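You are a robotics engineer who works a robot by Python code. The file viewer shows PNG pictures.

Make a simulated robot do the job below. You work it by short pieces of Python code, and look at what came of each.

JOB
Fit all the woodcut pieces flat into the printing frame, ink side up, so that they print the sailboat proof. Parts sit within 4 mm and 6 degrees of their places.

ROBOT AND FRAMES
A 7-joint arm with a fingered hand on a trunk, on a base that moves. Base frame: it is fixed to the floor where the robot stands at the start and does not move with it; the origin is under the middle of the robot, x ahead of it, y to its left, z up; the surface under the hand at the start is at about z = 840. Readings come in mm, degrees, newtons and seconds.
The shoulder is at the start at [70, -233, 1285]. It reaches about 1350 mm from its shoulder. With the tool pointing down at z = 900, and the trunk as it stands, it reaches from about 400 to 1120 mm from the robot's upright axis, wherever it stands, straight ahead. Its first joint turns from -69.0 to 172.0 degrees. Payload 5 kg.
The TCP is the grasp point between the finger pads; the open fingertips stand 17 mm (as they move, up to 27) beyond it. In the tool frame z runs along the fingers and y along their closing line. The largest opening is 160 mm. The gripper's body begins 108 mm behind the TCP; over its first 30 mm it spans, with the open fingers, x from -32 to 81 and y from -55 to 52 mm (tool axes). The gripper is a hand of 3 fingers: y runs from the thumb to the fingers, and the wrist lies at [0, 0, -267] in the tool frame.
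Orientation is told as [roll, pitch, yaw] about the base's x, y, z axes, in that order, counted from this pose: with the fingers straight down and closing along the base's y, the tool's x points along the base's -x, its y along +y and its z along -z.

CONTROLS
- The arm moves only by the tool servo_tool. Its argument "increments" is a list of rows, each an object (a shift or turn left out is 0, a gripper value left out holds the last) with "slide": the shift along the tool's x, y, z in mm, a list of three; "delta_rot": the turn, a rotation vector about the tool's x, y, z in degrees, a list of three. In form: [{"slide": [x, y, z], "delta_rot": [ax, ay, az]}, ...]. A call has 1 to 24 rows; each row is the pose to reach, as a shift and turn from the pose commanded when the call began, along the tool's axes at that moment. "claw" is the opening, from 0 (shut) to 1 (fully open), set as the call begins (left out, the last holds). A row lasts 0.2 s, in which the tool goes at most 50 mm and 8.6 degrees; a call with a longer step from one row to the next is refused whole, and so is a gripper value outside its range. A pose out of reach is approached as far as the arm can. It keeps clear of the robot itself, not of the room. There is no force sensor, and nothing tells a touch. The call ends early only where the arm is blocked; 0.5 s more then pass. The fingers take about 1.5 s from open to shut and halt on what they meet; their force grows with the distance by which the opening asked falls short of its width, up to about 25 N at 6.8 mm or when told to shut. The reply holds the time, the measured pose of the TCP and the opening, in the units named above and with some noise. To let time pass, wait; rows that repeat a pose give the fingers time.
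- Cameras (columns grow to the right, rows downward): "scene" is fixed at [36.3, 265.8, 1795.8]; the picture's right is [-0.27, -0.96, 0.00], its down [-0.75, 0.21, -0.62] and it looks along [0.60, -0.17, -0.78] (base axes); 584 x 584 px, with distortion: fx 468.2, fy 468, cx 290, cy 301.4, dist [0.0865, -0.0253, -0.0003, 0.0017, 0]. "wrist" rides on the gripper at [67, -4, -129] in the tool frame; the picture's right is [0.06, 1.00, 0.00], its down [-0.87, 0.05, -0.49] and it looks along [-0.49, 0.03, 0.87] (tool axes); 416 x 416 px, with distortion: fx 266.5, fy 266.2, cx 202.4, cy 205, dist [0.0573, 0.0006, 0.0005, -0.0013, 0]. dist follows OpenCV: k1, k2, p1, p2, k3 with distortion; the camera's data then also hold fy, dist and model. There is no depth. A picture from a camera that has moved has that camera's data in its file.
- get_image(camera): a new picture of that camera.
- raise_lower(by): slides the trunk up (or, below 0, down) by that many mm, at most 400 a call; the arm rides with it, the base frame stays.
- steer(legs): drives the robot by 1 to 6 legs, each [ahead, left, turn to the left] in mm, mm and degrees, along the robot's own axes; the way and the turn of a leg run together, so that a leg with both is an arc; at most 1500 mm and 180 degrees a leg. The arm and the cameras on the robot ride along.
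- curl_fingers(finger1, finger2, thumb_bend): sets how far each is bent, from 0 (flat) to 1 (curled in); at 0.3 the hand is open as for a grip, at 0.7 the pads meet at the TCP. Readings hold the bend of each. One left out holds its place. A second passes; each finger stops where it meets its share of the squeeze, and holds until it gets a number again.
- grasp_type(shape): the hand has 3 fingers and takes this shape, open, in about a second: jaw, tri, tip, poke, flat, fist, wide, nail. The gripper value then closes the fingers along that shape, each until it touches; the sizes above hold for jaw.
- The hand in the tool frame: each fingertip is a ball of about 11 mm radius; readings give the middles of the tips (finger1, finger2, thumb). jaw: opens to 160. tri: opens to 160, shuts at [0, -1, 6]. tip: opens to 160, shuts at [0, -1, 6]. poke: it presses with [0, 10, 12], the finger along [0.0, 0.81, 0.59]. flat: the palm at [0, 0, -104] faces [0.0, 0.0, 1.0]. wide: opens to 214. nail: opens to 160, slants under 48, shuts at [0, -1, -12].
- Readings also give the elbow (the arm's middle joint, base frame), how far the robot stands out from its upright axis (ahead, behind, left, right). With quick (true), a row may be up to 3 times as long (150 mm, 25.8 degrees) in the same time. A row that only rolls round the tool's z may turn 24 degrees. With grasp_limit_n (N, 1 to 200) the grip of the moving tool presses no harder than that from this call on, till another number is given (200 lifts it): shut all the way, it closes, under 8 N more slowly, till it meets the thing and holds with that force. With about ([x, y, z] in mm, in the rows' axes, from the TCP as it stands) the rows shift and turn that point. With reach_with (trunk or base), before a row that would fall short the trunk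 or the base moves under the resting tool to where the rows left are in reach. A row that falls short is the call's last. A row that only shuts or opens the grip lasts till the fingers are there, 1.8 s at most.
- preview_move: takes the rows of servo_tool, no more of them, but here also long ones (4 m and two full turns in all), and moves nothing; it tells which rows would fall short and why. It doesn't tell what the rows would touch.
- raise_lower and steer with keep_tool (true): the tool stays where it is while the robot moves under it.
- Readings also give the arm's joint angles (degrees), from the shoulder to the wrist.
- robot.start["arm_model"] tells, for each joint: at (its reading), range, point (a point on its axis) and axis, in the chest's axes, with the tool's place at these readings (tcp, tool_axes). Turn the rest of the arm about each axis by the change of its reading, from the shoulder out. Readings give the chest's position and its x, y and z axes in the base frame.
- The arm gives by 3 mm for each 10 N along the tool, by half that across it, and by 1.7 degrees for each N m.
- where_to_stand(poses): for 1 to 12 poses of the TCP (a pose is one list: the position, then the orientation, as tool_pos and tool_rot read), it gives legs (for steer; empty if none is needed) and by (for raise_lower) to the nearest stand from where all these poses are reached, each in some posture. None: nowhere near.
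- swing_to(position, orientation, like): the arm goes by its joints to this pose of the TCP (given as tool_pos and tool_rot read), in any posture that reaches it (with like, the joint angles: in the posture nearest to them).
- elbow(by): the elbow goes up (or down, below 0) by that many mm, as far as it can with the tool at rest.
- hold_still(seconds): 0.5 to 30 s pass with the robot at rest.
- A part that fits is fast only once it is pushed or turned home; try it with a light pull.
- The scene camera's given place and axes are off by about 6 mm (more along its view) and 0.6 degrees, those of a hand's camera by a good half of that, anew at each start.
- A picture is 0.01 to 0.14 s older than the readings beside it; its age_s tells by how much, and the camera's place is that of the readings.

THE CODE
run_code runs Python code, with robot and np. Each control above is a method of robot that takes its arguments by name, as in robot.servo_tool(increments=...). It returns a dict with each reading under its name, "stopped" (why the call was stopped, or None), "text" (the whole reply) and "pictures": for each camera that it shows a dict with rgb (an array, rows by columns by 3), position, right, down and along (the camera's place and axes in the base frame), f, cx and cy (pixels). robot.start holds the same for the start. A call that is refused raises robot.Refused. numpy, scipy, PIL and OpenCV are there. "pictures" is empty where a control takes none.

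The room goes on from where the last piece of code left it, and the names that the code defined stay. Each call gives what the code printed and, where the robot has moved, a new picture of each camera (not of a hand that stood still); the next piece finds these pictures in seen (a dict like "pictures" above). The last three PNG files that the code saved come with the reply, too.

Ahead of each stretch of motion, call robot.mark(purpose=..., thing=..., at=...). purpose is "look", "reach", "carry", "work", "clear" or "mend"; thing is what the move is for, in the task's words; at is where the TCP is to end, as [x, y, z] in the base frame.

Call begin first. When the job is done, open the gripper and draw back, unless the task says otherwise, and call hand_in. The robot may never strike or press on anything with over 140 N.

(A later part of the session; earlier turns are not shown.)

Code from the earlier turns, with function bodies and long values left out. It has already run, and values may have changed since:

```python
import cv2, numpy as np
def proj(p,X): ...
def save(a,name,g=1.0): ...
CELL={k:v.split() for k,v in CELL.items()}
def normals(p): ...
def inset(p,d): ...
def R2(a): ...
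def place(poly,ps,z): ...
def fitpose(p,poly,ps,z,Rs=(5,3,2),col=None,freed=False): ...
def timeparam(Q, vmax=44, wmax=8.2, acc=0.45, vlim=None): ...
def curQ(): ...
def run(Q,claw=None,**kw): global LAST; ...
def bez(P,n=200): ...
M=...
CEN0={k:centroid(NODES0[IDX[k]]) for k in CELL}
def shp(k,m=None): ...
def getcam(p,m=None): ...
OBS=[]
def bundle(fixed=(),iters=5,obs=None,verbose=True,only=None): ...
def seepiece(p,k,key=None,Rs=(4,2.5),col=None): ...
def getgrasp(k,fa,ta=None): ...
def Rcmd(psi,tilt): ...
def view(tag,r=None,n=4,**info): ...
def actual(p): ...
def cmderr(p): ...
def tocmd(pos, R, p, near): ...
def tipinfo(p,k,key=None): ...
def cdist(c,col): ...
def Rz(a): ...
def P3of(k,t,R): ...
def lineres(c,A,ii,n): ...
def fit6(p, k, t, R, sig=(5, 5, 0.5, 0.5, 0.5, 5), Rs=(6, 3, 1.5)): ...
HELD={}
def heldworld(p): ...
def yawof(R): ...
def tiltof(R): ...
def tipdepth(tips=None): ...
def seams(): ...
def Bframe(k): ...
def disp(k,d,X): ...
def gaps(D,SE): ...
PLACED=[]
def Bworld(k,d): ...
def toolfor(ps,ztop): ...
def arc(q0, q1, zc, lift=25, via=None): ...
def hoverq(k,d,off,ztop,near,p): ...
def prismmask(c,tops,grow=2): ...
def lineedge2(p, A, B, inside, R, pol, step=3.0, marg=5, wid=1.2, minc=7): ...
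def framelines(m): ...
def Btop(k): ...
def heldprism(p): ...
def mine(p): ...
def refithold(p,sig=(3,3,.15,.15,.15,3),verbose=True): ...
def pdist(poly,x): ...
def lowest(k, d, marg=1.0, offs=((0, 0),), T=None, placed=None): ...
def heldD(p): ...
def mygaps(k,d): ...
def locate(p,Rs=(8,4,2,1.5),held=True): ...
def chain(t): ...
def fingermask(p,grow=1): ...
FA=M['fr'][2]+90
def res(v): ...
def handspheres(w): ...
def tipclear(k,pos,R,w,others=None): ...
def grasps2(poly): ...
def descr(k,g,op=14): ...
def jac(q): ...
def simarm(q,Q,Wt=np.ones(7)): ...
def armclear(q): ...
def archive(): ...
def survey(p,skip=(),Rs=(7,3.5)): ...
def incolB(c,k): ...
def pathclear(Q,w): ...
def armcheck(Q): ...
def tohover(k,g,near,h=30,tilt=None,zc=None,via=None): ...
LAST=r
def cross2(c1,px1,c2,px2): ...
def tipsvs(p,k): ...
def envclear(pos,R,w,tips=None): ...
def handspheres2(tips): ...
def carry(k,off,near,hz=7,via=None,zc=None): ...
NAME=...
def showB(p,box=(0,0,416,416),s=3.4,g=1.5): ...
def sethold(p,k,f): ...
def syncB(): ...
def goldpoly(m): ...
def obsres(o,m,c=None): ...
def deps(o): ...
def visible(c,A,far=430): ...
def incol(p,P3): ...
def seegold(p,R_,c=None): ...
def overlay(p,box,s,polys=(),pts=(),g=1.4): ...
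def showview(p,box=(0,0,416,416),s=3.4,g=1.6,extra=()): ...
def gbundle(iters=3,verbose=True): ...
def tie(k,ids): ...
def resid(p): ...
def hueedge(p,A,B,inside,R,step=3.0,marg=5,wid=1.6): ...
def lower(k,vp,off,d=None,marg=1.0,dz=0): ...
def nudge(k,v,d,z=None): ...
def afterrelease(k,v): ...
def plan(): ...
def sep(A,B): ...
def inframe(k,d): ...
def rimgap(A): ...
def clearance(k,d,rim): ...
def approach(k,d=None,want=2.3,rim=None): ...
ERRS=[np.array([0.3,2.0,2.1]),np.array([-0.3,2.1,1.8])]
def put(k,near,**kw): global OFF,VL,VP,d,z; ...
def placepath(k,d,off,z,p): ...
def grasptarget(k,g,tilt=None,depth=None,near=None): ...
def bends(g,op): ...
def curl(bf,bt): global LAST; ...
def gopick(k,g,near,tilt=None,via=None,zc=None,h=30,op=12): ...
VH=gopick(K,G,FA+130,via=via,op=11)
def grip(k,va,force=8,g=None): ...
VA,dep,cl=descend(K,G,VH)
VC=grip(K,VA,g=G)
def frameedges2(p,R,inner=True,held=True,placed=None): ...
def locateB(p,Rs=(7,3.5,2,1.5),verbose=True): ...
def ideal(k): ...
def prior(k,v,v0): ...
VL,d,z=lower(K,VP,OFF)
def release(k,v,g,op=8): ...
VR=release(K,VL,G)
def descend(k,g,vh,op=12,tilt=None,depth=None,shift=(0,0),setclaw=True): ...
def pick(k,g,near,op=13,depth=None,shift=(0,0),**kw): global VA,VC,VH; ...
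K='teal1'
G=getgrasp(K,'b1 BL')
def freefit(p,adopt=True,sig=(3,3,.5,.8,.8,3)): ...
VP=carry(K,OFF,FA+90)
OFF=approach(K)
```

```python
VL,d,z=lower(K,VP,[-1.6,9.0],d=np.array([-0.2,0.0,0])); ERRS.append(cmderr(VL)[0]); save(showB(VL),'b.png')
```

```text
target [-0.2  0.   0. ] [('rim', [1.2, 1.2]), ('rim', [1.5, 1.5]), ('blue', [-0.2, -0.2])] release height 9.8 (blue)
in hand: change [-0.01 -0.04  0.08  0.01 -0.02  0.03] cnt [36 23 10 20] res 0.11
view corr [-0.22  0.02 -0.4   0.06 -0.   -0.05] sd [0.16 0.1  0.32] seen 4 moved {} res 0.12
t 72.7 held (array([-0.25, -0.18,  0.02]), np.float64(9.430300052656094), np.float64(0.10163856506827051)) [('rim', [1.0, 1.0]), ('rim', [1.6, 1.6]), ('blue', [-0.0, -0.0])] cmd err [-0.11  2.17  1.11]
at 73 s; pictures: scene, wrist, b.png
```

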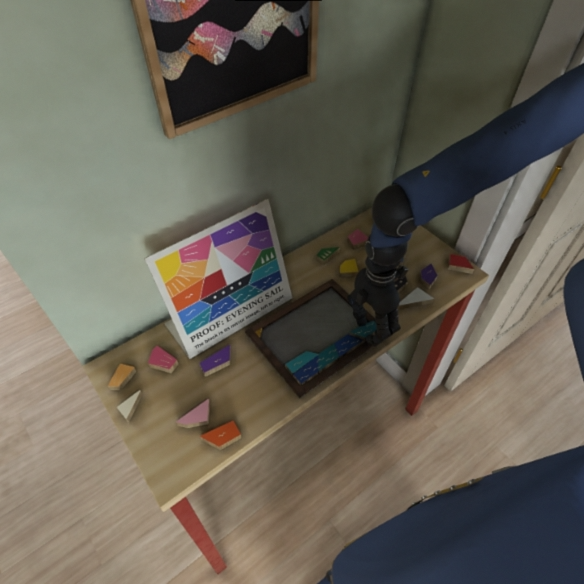

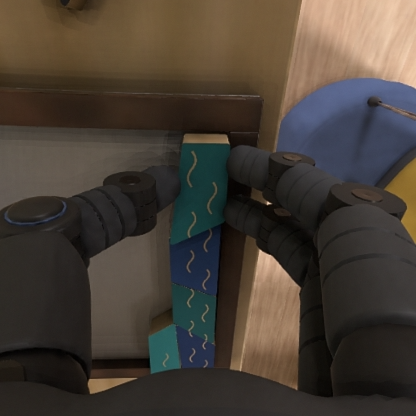

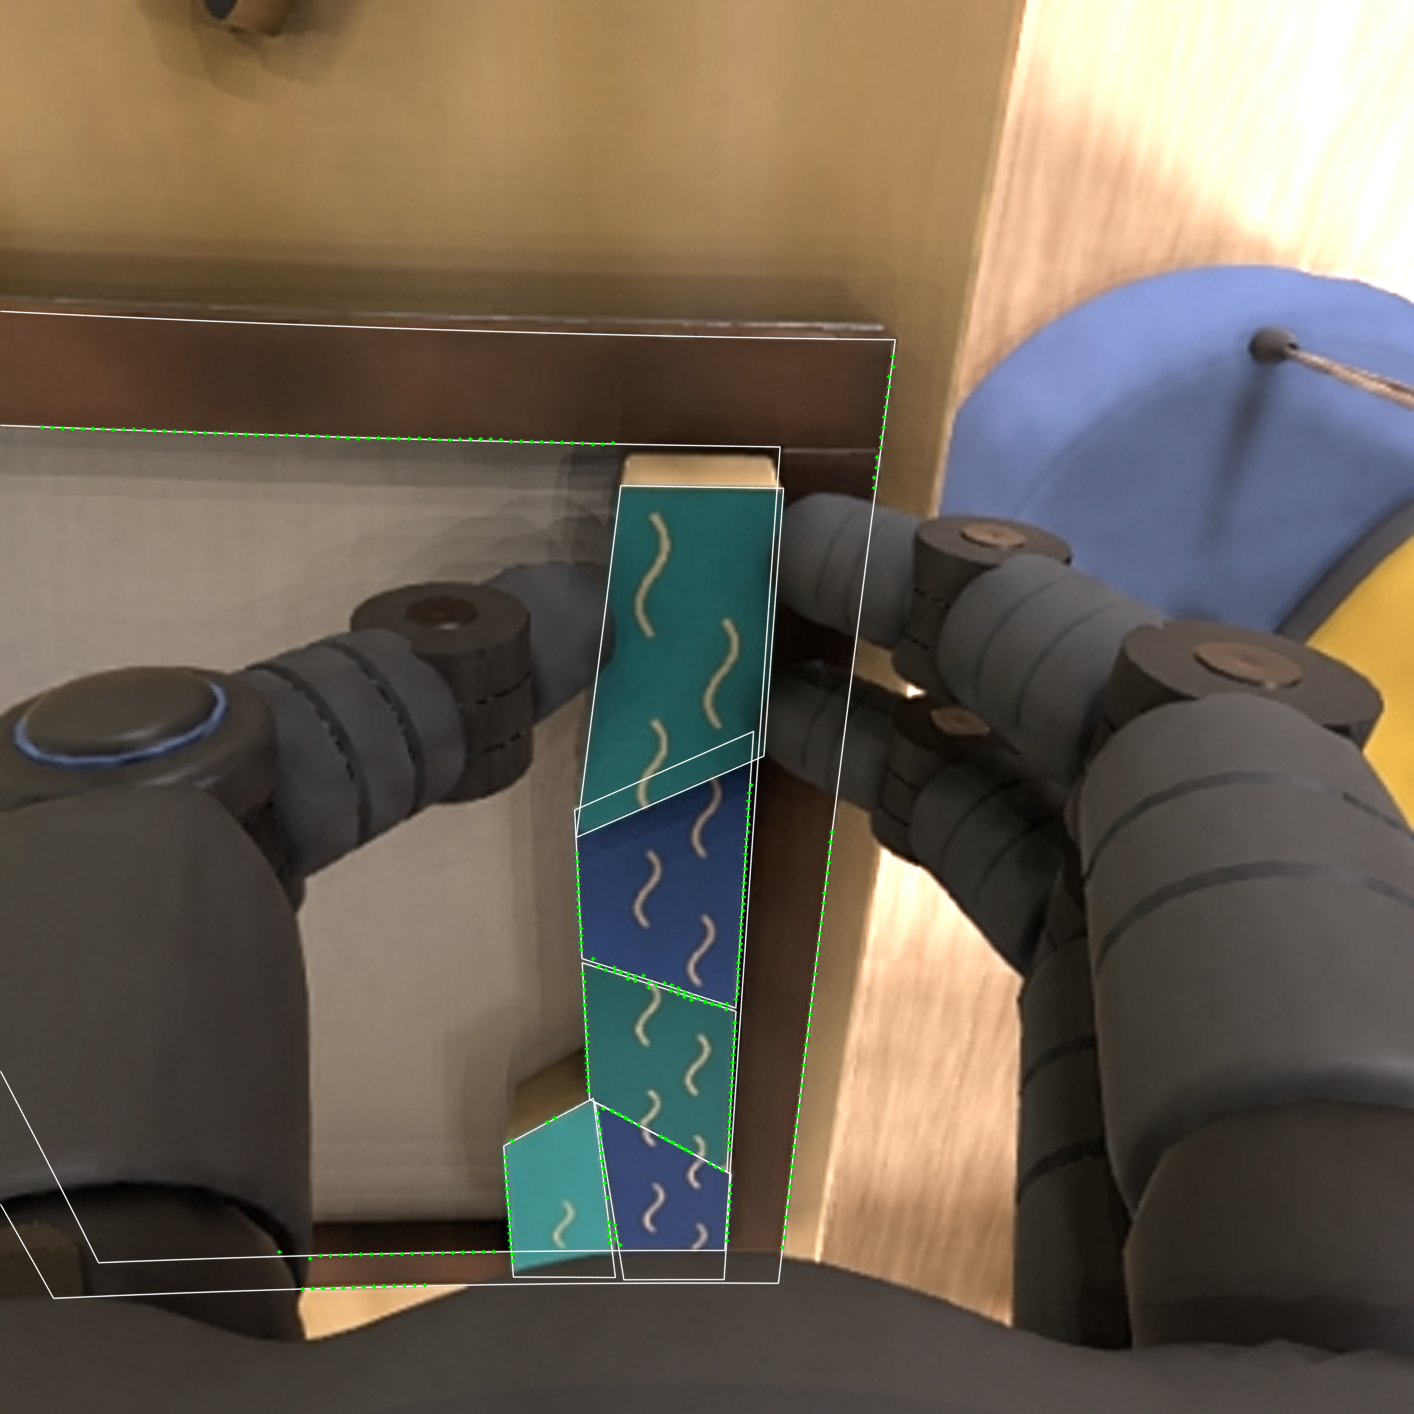

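```python
VR=release(K,VL,G); save(showB(VR),'a.png')
for k in PLACED: print(k,Bframe(k))
def slid(g,s):
    g=dict(g); g['c']=g['c']+s*np.array([-g['y'][1],g['y'][0]]); return g
K='hull'
for fa in('h3 h4','h1 h2'):
  G=getgrasp(K,fa)
  for s in(-20,-12,-6,0,6,12,20):
    g=slid(G,s); pos,R,psi=grasptarget(K,g,near=FA+90); print(fa,s,[ (sh,tipclear(K,pos+R[:,1]*sh,R,g['w']+9)) for sh in(-1,0,1)])
```

```text
view corr [-0.27  0.07 -0.54  0.11 -0.   -0.07] sd [0.15 0.1  0.28] seen 5 moved {} res 0.12
flatness: dz 0.7+-0.5 tilt [-1.82 -2.09] +- [0.42 0.86] [45 17 34 19] res 0.07
teal1 lies at [ 0.07 -0.33 -1.25] shift on release [ 0.32 -0.15 -1.28] [('rim', [1.3, 0.2]), ('rim', [1.7, 1.1]), ('blue', [0.2, 1.1])]
navy [-0.37 -0.49 -0.09]
teal3 [ 1.26  0.14 -1.57]
teal2 [-0.36  0.81  0.22]
blue [-0.17  0.96 -0.07]
teal1 [ 0.07 -0.33 -1.25]
h3 h4 -20 [(-1, (2.3, 'white')), (0, (1.3, 'white')), (1, (0.3, 'white'))]
h3 h4 -12 [(-1, (2.4, 'white')), (0, (1.4, 'white')), (1, (0.4, 'white'))]
h3 h4 -6 [(-1, (2.6, 'white')), (0, (1.6, 'white')), (1, (0.6, 'white'))]
h3 h4 0 [(-1, (1.6, 'orange')), (0, (1.7, 'white')), (1, (0.7, 'white'))]
h3 h4 6 [(-1, (-0.9, 'orange')), (0, (-0.0, 'orange')), (1, (0.9, 'white'))]
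h3 h4 12 [(-1, (-3.5, 'orange')), (0, (-2.6, 'orange')), (1, (-1.7, 'orange'))]
h3 h4 20 [(-1, (-6.9, 'orange')), (0, (-6.0, 'orange')), (1, (-5.1, 'orange'))]
h1 h2 -20 [(-1, (0.1, 'white')), (0, (1.1, 'white')), (1, (0.9, 'orange'))]
h1 h2 -12 [(-1, (-3.1, 'orange')), (0, (-3.8, 'orange')), (1, (-4.6, 'orange'))]
h1 h2 -6 [(-1, (-4.1, 'orange')), (0, (-5.0, 'orange')), (1, (-6.0, 'orange'))]
h1 h2 0 [(-1, (-1.6, 'orange')), (0, (-2.5, 'orange')), (1, (-3.4, 'orange'))]
h1 h2 6 [(-1, (-0.5, 'white')), (0, (0.1, 'orange')), (1, (-0.8, 'orange'))]
h1 h2 12 [(-1, (-0.6, 'white')), (0, (0.4, 'white')), (1, (1.4, 'white'))]
h1 h2 20 [(-1, (-0.8, 'white')), (0, (0.2, 'white')), (1, (1.2, 'white'))]
at 74 s; pictures: scene, wrist, a.png
```

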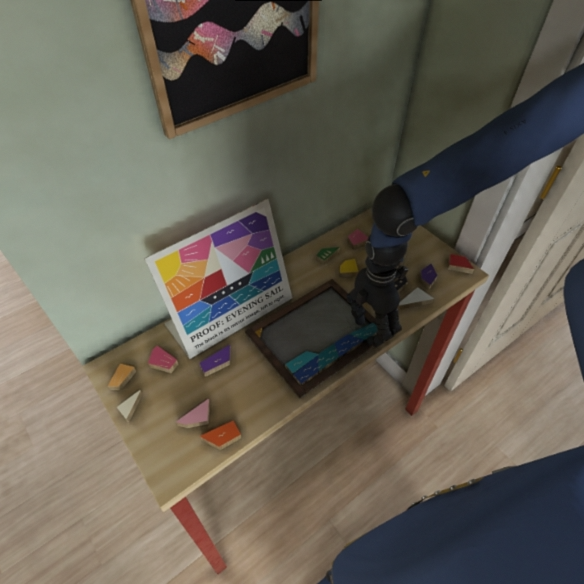

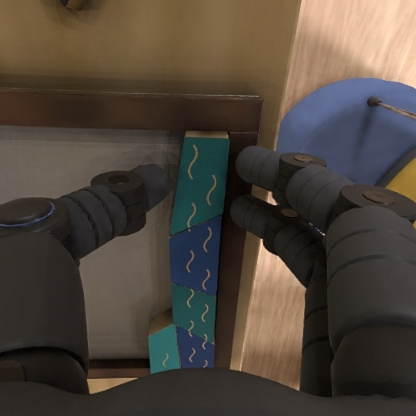

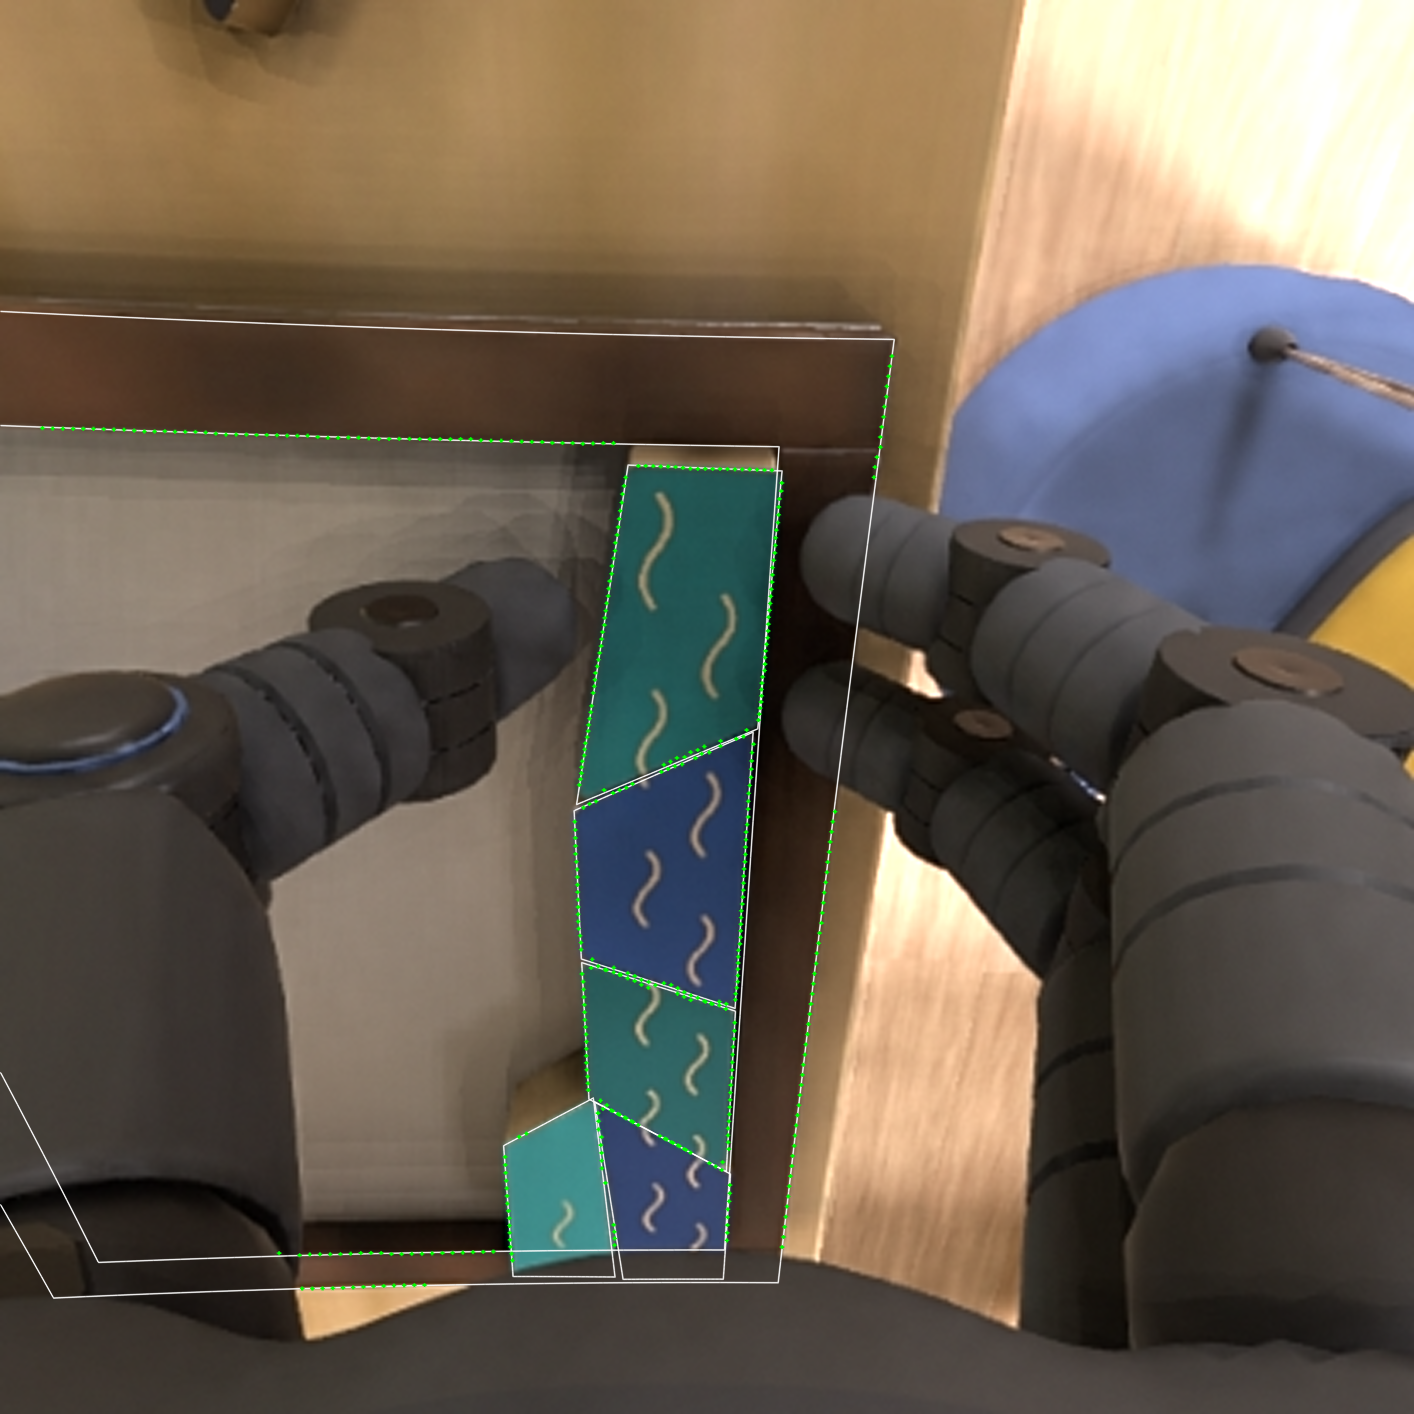

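```python
gbundle(2,False)
K='hull'; G=slid(getgrasp(K,'h3 h4'),-5); pick(K,G,FA+90,op=9,shift=(0,-0.7),h=26)
for n in('white','orange'):
    o=[o for o in mine(VC) if o['key']=='T_'+n]; print(n,[np.median(np.abs(x['res'])).round(2) for x in o])
```

```text
6 rows; clear (165.6, 'stand') phi 98
t 75.7 pos [713.5, -174.0, 887.7] err [0.05 2.51 1.11] [-0.19  0.12 -0.07] w 36.8 tips [[15.5, 29.3, 7.5], [-14.6, 29.9, 6.2], [-0.4, -30.4, 4.7]] 
  q [112.7, 31.9, -127.4, 111.5, -60.4, 8.8, -44.0] elbow uv [ 470.45 -308.14] 1453.1 chest [5.6, -4.6, 1284.6]
['orange', 'white', 'dpurple', 'hull'] [ 1.56  1.19  0.24 -0.04  0.09 -0.12] [0.52 3.23 0.58]
clear (183.9, 'casing') (2.4, 'white')
t 76.8 w 33.7 jaw err [-0.29  0.72 -0.67] depth [ 0.81  0.71 -0.1 ] side gaps [6.92 6.27 4.86] cmd err [-0.76  2.51  1.68]
w 20.7 piece moved [-1.45 -0.92  0.2  -0.58 -0.28  1.13] cnt [70 17 25 30] res 0.11 tips in piece [[8.3, -21.9, -1.9], [-21.0, -22.3, -1.6], [-5.3, 20.6, -0.8]] ['orange', 'white']
white [np.float64(0.7)]
orange [np.float64(0.07)]
at 78 s; pictures: scene, wrist, a.png
```

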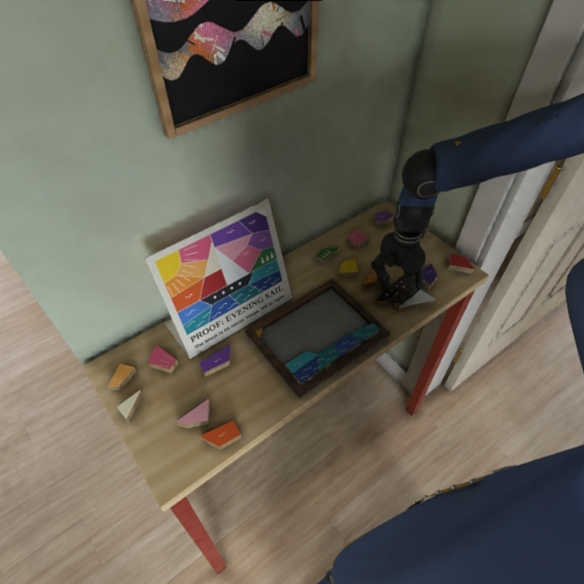

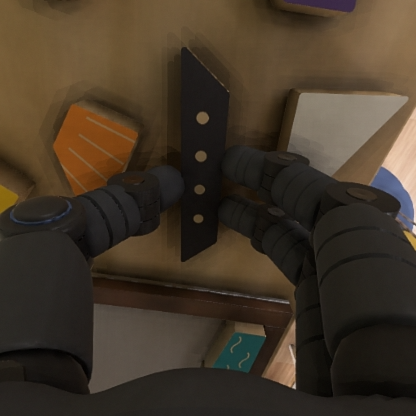

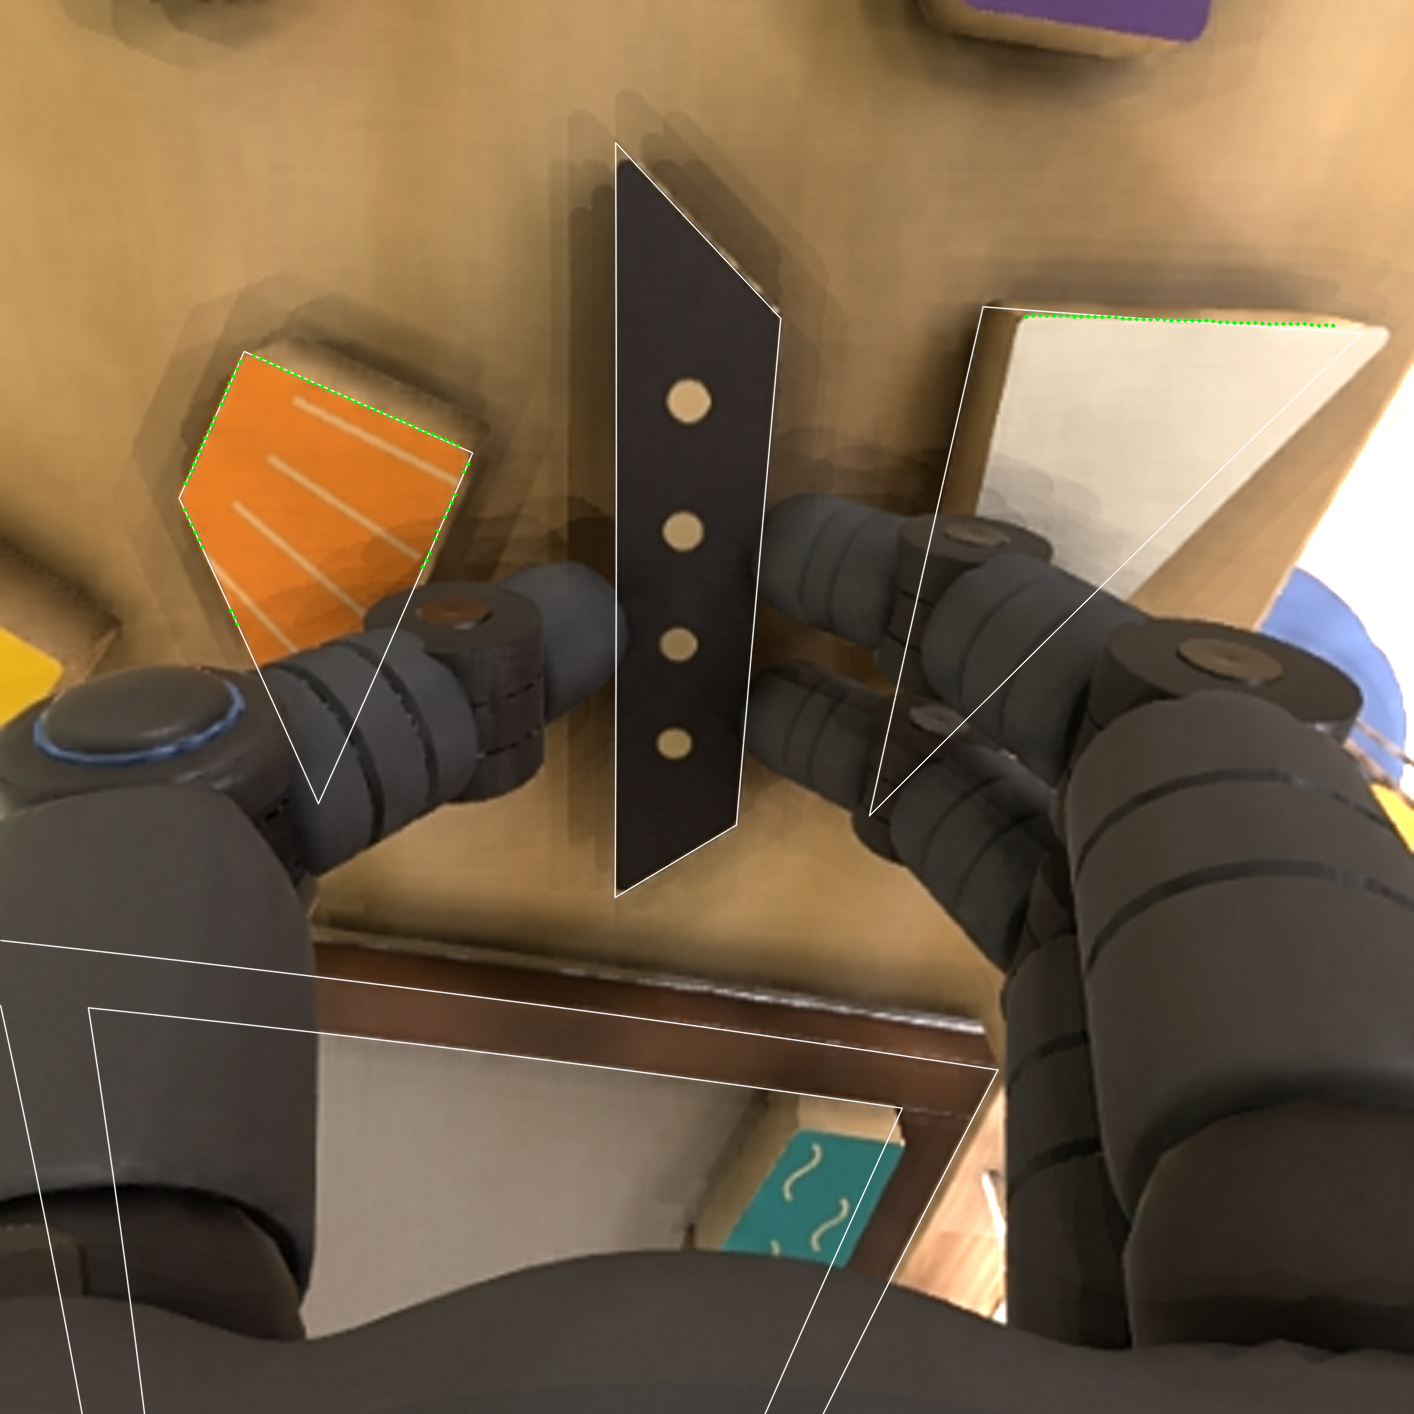

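```python
def rekey(k,fromid,p,guess=(0,0,0)):
    nk='T_%s#%d'%(k,fromid); M[nk]=M['T_'+k].copy()
    OBS[:]=[o for o in OBS if not(o['key']=='T_'+k and o['view'].get('id',-1)>=fromid)]
    for o in OBS:
        if o['key']=='T_'+k: o['key']=nk
    ps,dd,e,E=fitpose(getcam(p),shp(k),M['T_'+k]+guess,M['zt'][0],(14,8,4,2)); print(k,'moved by',ps-M['T_'+k],len(E),np.median(np.abs(e)))
    M['T_'+k]=ps; seepiece(p,k,Rs=(2,))
rekey('white',VA['id'],VC)
for p in(VA,VC): bundle(obs=[o for o in mine(p) if o['piece']!='white'],only=['V_%d'%p['id']],verbose=False)
FS=[(0,0,10.3),(6,6,10.6),(12,12,11.2),(18,18,12.8)]; TS=[(0,0,11.7),(2.5,8,12),(5,16,12.8),(7.5,26,14.5)]
def tipclear(k,pos,R,w,others=None):
    T0=np.array([[15,w/2+11,6],[-15,w/2+11,6],[0,-w/2-13,5]]); best=(99,None)
    for n in CELL:
        if n==k or n in PLACED: continue
        P_=place(shp(n),M['T_'+n],0)[:,:2]
        for i in range(3):
            for a,b,r in(FS if i<2 else TS):
                X=pos+R@(T0[i]+[0,a*(1 if i<2 else -1),-b]); d=np.hypot(pdist(P_,X[:2]),max(0,X[2]-M['zt'][0]))-r
                if d<best[0]: best=(round(float(d),1),n)
    return best
def lowest(k,d,marg=1.0,offs=((0,0),),T=None,placed=None):
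    T=tipdepth() if T is None else T; zb=M['zb'][0]; z=zb; half=M['fd'][:2]/2; why='bed'
    yd=(T[0,:2]+T[1,:2])/2-T[2,:2]; yd/=np.linalg.norm(yd)
    NB=[(n,inframe(n,Bframe(n) if 'B_'+n in M else np.zeros(3))) for n in (PLACED if placed is None else placed) if np.linalg.norm(CEN0[n]-CEN0[k])<130]
    for off in offs:
      for i in range(3):
        for op in(0,5):
          for a,b,r in(FS if i<2 else TS):
            x=R2(d[2])@(T[i,:2]+yd*(op+a)*(1 if i<2 else -1))+CEN0[k]+d[:2]+off; r=r+marg
            ob=[(max(0,(half-np.abs(x)).min()),M['fd'][3],'rim'),(max(0,((half-np.abs(x)).sum()-20)/2**.5) if x[0]<0<x[1] else 99,M['fd'][3],'rim')]+[(pdist(A,x),zb,n) for n,A in NB]
            for h,top,n in ob:
                if h<r:
                    zz=top+np.sqrt(r*r-h*h)-T[i,2]-b
                    if zz>z: z=zz; why=n
    return z,why
def put(k,near,d=None,**kw):
    global VP,VL,z,OFF,dT
    OFF=approach(k,d); VP=carry(k,OFF,near,**kw); freefit(VP)
    assert np.linalg.norm(heldD(VP)[0][:2]-ideal(k)[:2]-OFF)<5.5 and heldD(VP)[2]<3
    OFF=approach(k,d); VL,dT,z=lower(k,VP,OFF,d=d); ERRS.append(cmderr(VL)[0]); save(showB(VL),'b.png')
ps=M['T_hull']; f=fit6(VC,K,np.r_[ps[:2],M['zt'][0]],Rz(ps[2]),sig=(6,6,.35,.4,.4,8),Rs=(9,5,2.5,1.5)); sethold(VC,K,f); print(f['v'],tipdepth())
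put(K,FA+90)
```

```text
white moved by [-5.23 -2.86  1.71] 114 0.09204288176669095
[-1.45 -1.    0.22 -0.57 -0.27  1.2 ] [[  8.32 -21.94  -1.89]
 [-20.99 -22.34  -1.57]
 [ -5.29  20.64  -0.81]]
approach offset [1.75 3.03] clearance 2.6 over rim
8 rows; clear (116.1, 'stand') phi 88.98260945043648
t 80.0 pos [601.0, 33.6, 891.8] err [-3.12  2.97  0.08] [-0.06  0.36  0.12] w 20.2 tips [[14.8, 20.6, 6.4], [-14.5, 21.6, 6.4], [0.3, -21.7, 5.4]] 
  q [108.1, 15.8, -116.1, 118.2, -63.1, 5.9, -11.3] elbow uv [ 355.47 -191.52] 1444.2 chest [6.2, -2.7, 1284.6]
in hand: change [-0.38 -0.08  0.14  0.11  0.03 -0.16] cnt [94 17 32 30] res 0.11
view corr [ 0.52  0.85 -0.57 -0.09 -0.13 -0.06] sd [0.15 0.21 0.15] seen 4 moved {} res 0.10
held (array([-0.17,  1.54, -0.05]), np.float64(25.108348085987018), np.float64(0.3116505829392444)) cmd err [-1.39  3.    1.39]
free fit [ 0.01 -0.03  0.37  0.07 -0.94 -0.  ] +- [0.06 0.08 0.39 0.44 1.17 0.07] res 0.07
tips in piece [[8.4, -21.6, -2.2], [-20.9, -22.1, -1.9], [-5.3, 21.0, -1.3]]
approach offset [1.75 3.03] clearance 2.5 over rim
target [-0.44 -0.21  0.  ] [('teal3', [-0.4, 0.6]), ('teal2', [-0.2, -0.4]), ('blue', [-0.5, -0.6])] release height 13.5 (blue)
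in hand: change [ 0.23  0.06 -0.13 -0.22 -0.08  0.38] cnt [92 17 33 31] res 0.09
view corr [ 0.91 -0.18  0.45 -0.01  0.01 -0.03] sd [0.17 0.21 0.22] seen 5 moved {'teal3': [-0.6, 0.7, 0.3], 'teal2': [-0.2, -0.6, 0.4]} res 0.09
t 81.2 held (array([-1.13,  0.39,  0.39]), np.float64(14.637491776279717), np.float64(0.4008949500003259)) [('teal3', [0.0, 1.0]), ('teal2', [0.5, 0.4]), ('blue', [0.5, 0.2])] cmd err [-0.46  3.21  3.08]
at 81 s; pictures: scene, wrist, b.png
```

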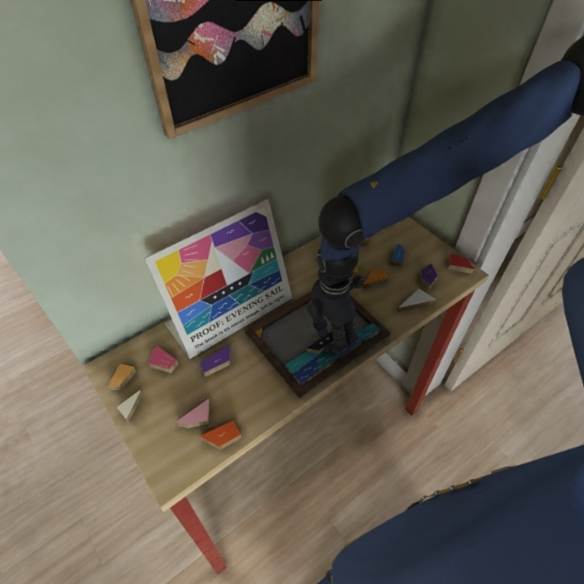

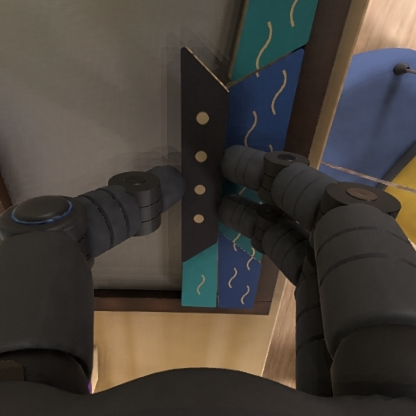

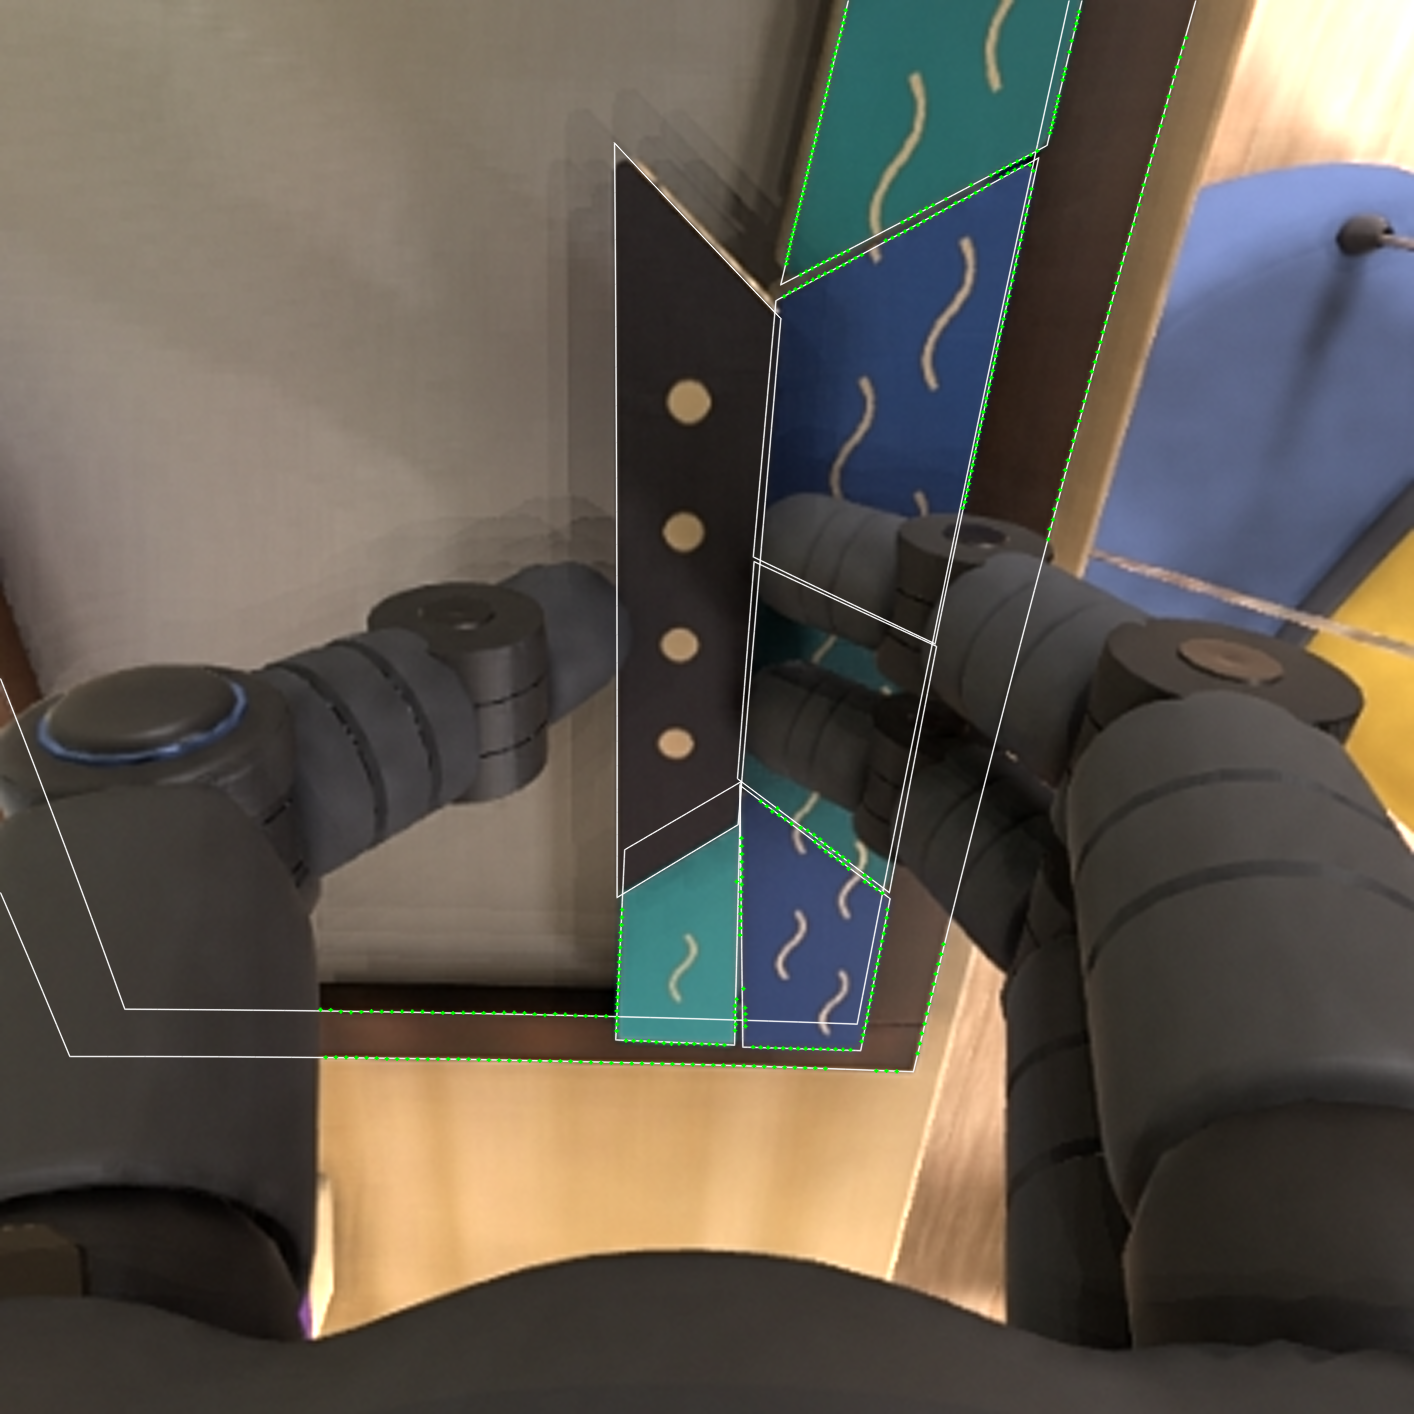

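```python
VR=release(K,VL,G); save(showB(VR),'b.png')
for k in PLACED: print(k,Bframe(k))
assert np.abs(Bframe(K)[:2]).max()<3.5
K='lblue'
for fa in('h4 l4','l3 h1'):
    G=getgrasp(K,fa); print(descr(K,G))
```

```text
view corr [ 0.61 -0.27  0.14  0.09 -0.    0.01] sd [0.14 0.18 0.19] seen 6 moved {'hull': [-0.2, 0.6, -0.6]} res 0.10
flatness: dz 18.9+-0.4 tilt [-10.45  -9.28] +- [0.38 1.01] [74 15 55 28] res 0.15
hull lies at [-3.42  1.89 -0.63] shift on release [-2.29  1.5  -1.03] [('teal3', [0.1, 0.4]), ('teal2', [2.6, 1.7]), ('blue', [1.3, 1.6])]
navy [-0.87 -0.72  0.1 ]
teal3 [ 0.08 -0.31 -1.1 ]
teal2 [-0.45  0.64  0.52]
blue [-0.41  0.93 -0.14]
teal1 [ 0.49 -0.24 -0.93]
hull [-3.42  1.89 -0.63]
lblue    F h4-l4 T l3-h1 s 0 a [0 0] at 8 m 16.6 w 29 | pick -62 (114.9, 'casing') (30.0, 'pink') | place 82 (135.7, 'stand')
lblue    F l3-h1 T h4-l4 s -3 a [0 0] at 8 m 8.2 w 29 | pick 126 (101.0, 'casing') (18.2, 'dpurple') | place -90 (128.0, 'stand')
at 82 s; pictures: scene, wrist, b.png
```

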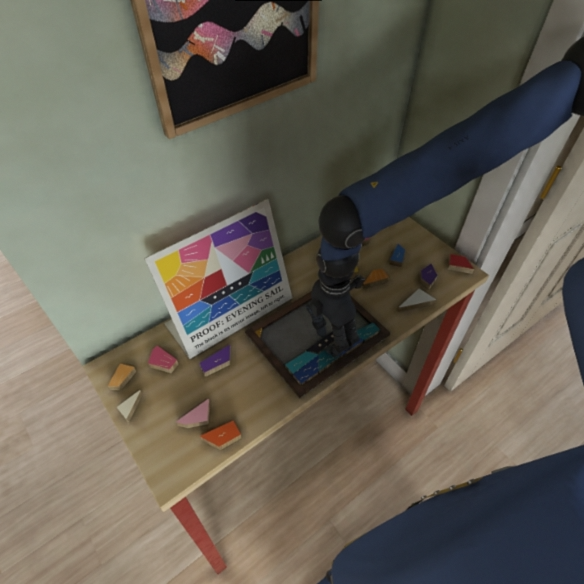

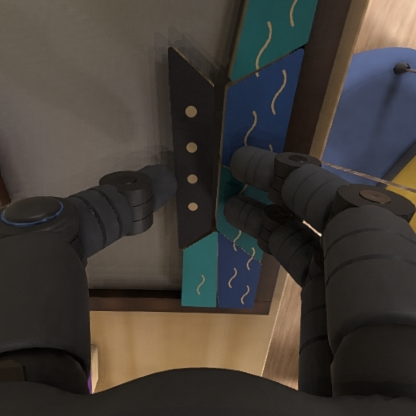

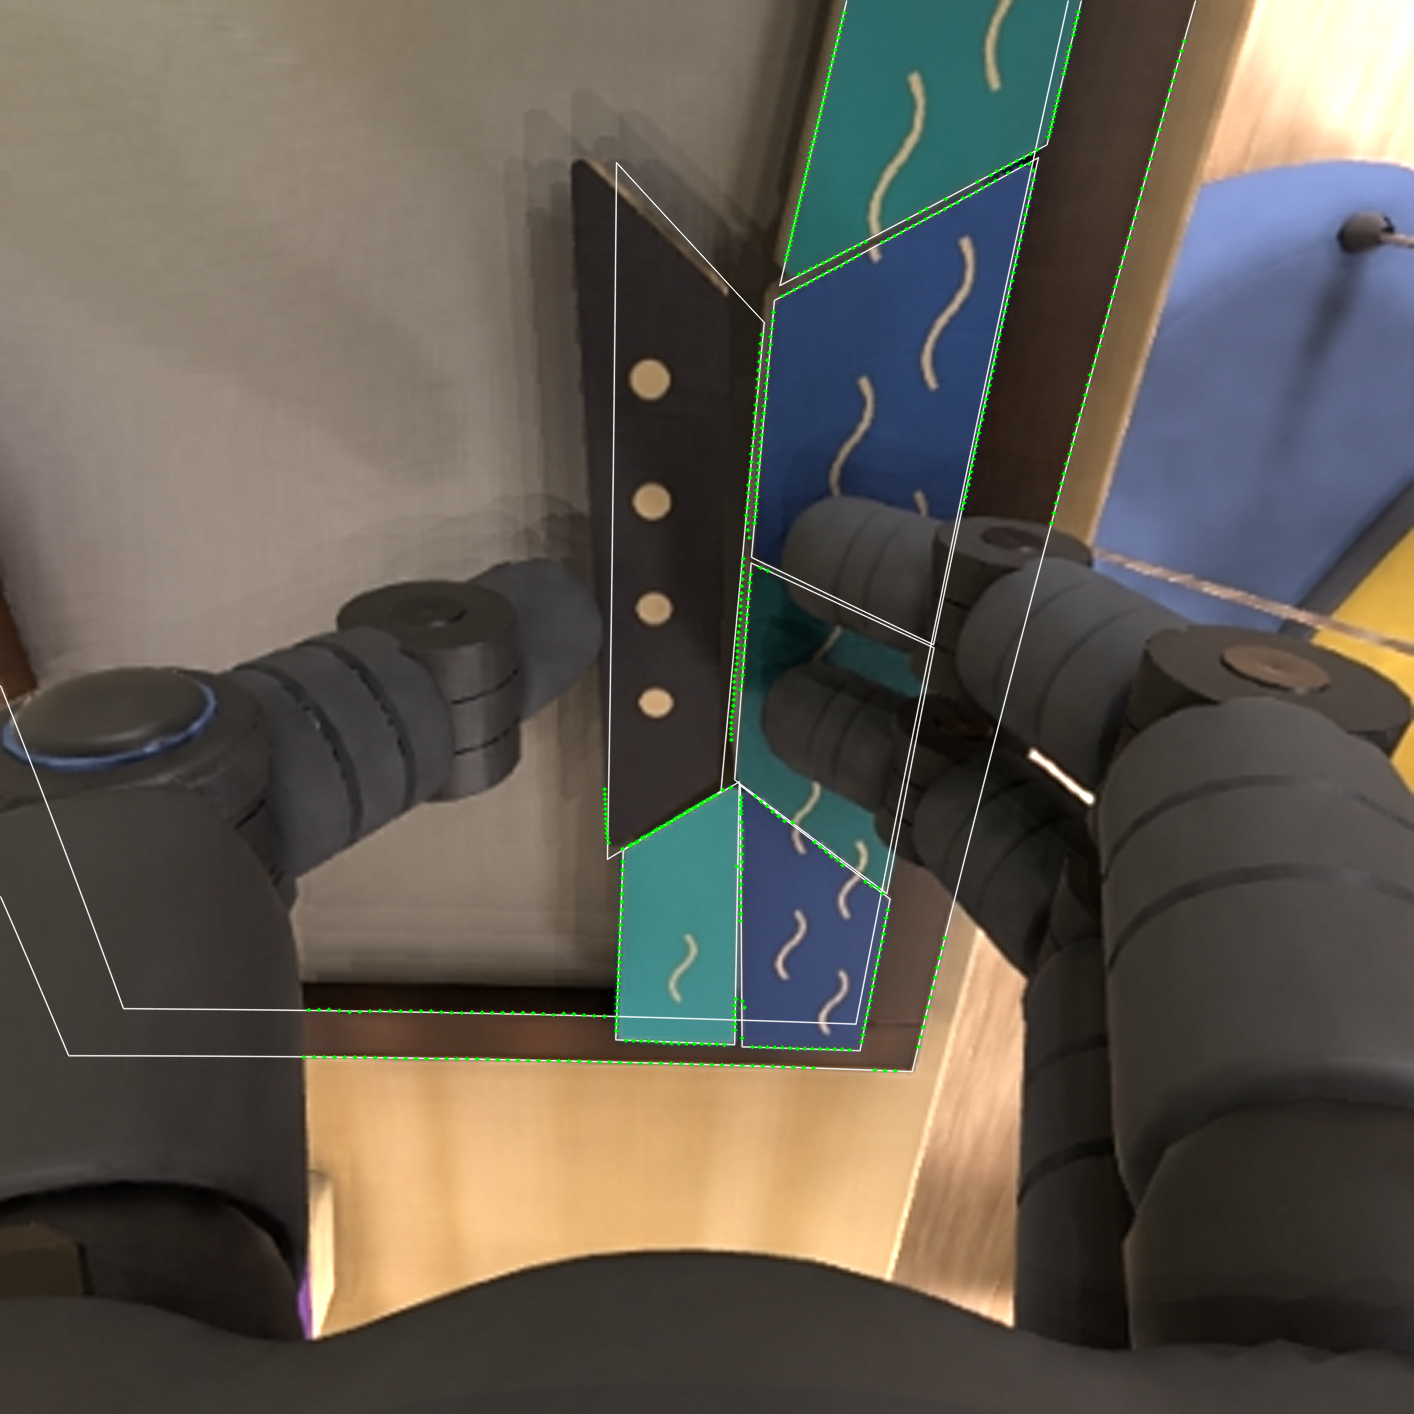

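```python
def searchB(p,k,ps0,rng=9,arng=8):
    # coarse colour match, then edges
    c=getcam(p); s=shp(k); best=None
    col=incol(c,place(inset(s,4),ps0,M['zb'][0])); N=normals(s)
    pts=np.concatenate([np.linspace(s[i],s[(i+1)%len(s)],14)[2:-2] for i in range(len(s))]); nn=np.repeat(N,10,0)
    dm=np.minimum(cdist(c['rgb'].reshape(-1,3),col),18).reshape(416,416)
    for da in np.arange(-arng,arng+.1,1.):
        g=np.stack(np.meshgrid(np.arange(-rng,rng+.1,1.),np.arange(-rng,rng+.1,1.)),-1).reshape(-1,2); sc=np.zeros(len(g))
        for sg in(-1,1):
            X=(pts+sg*1.3*nn)@R2(ps0[2]+da).T+ps0[:2]+g[:,None,:]
            uv=np.clip(np.round(proj(c,np.concatenate([X,np.full(X.shape[:2]+(1,),M['zb'][0])],-1))).astype(int),0,415)
            sc+=sg*np.where(c['mask'][uv[...,1],uv[...,0]]>0,9,dm[uv[...,1],uv[...,0]]).sum(1)
        j=sc.argmax()
        if best is None or sc[j]>best[0]: best=(sc[j],ps0+np.r_[g[j],da])
    return fitpose(c,s,best[1],M['zb'][0],(3,2),col)[0]
def flat(p,k):
    ps=M['B_'+k]; f=fit6(p,k,np.r_[ps[:2],M['zb'][0]],Rz(ps[2]),sig=(3,3,4,5,5,5),Rs=(3,2,1.5))
    if f: print(k,'flatness: dz %.1f+-%.1f tilt'%(f['v'][2],f['sd'][2]),f['v'][3:5],'+-',f['sd'][3:5],f['cnt'],'res %.2f'%f['res'])
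def afterrelease(k,v):
    d0=heldD(v)[0]; M['B_'+k]=Bworld(k,d0); HELD.clear()
    V=view('released '+k); M['V_%d'%V['id']][:]=M['V_%d'%v['id']]
    M['B_'+k]=searchB(V,k,M['B_'+k]); PLACED.append(k)
    locateB(V,(3,2,1.5)); flat(V,k)
    print(k,'lies at',Bframe(k),'shift on release',Bframe(k)-d0,mygaps(k,Bframe(k)))
    return V
M['B_hull']=searchB(VR,'hull',Bworld('hull',np.array([-1,3,1.]))); print(Bframe('hull')); locateB(VR,(2,1.5)); flat(VR,'hull'); print(Bframe('hull'),mygaps('hull',Bframe('hull')))
save(showB(VR,(120,20,330,330),4.5,g=2),'a.png')
```

```text
[-0.81  5.28  2.49]
view corr [ 0.58 -0.2   0.15  0.07 -0.    0.02] sd [0.13 0.17 0.17] seen 6 moved {} res 0.09
hull flatness: dz 5.0+-2.3 tilt [-3.3   3.98] +- [1.25 3.96] [74 15  0 28] res 0.12
[-0.85  5.27  2.52] [('teal3', [1.6, 3.5]), ('teal2', [3.5, 5.2]), ('blue', [7.1, 5.2])]
at 82 s; pictures: a.png
```

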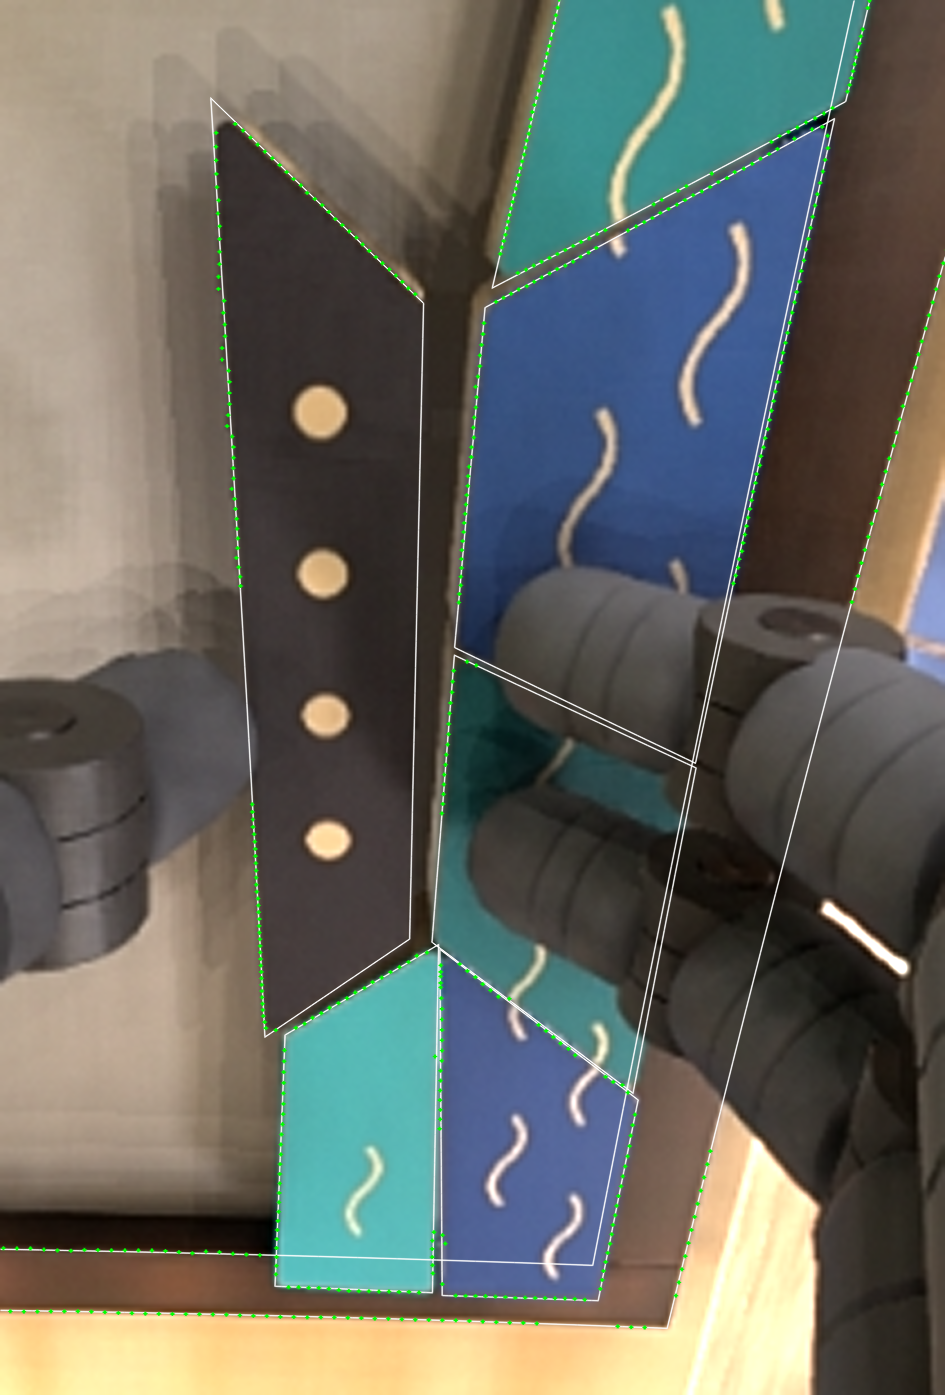

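```python
K='lblue'; G=getgrasp(K,'h4 l4'); pick(K,G,FA-60,op=12)
```

```text
21 rows; clear (114.1, 'casing') phi -62
t 87.1 pos [828.2, -237.2, 892.1] err [-0.59  4.36  1.51] [ 0.08 -0.06  0.16] w 29.7 tips [[15.4, 26.6, 5.9], [-15.7, 25.4, 5.8], [0.2, -28.0, 5.1]] 
  q [104.4, 35.0, -117.0, 93.5, -70.6, 10.2, 97.2] elbow uv [ 495.84 -309.38] 1386.6 chest [5.4, -6.3, 1284.5]
['orange', 'dpurple', 'purple2', 'pink', 'lblue'] [ 1.34 -1.14 -0.11 -0.06 -0.09  0.05] [-0.59  4.29  1.4 ]
clear (115.0, 'casing') (30.9, 'pink')
t 88.4 w 41.2 jaw err [-0.07 -0.05 -0.34] depth [0.94 0.99 0.36] side gaps [7.38 8.49 5.81] cmd err [-0.52  3.06  1.68]
w 25.3 piece moved [1.76 2.47 0.5  0.09 0.38 0.47] cnt [23 19 24 28] res 0.12 tips in piece [[10.9, -25.5, -1.3], [-19.4, -20.4, -1.2], [3.5, 24.2, -0.7]] ['dpurple', 'purple2']
at 89 s; pictures: scene, wrist, a.png
```

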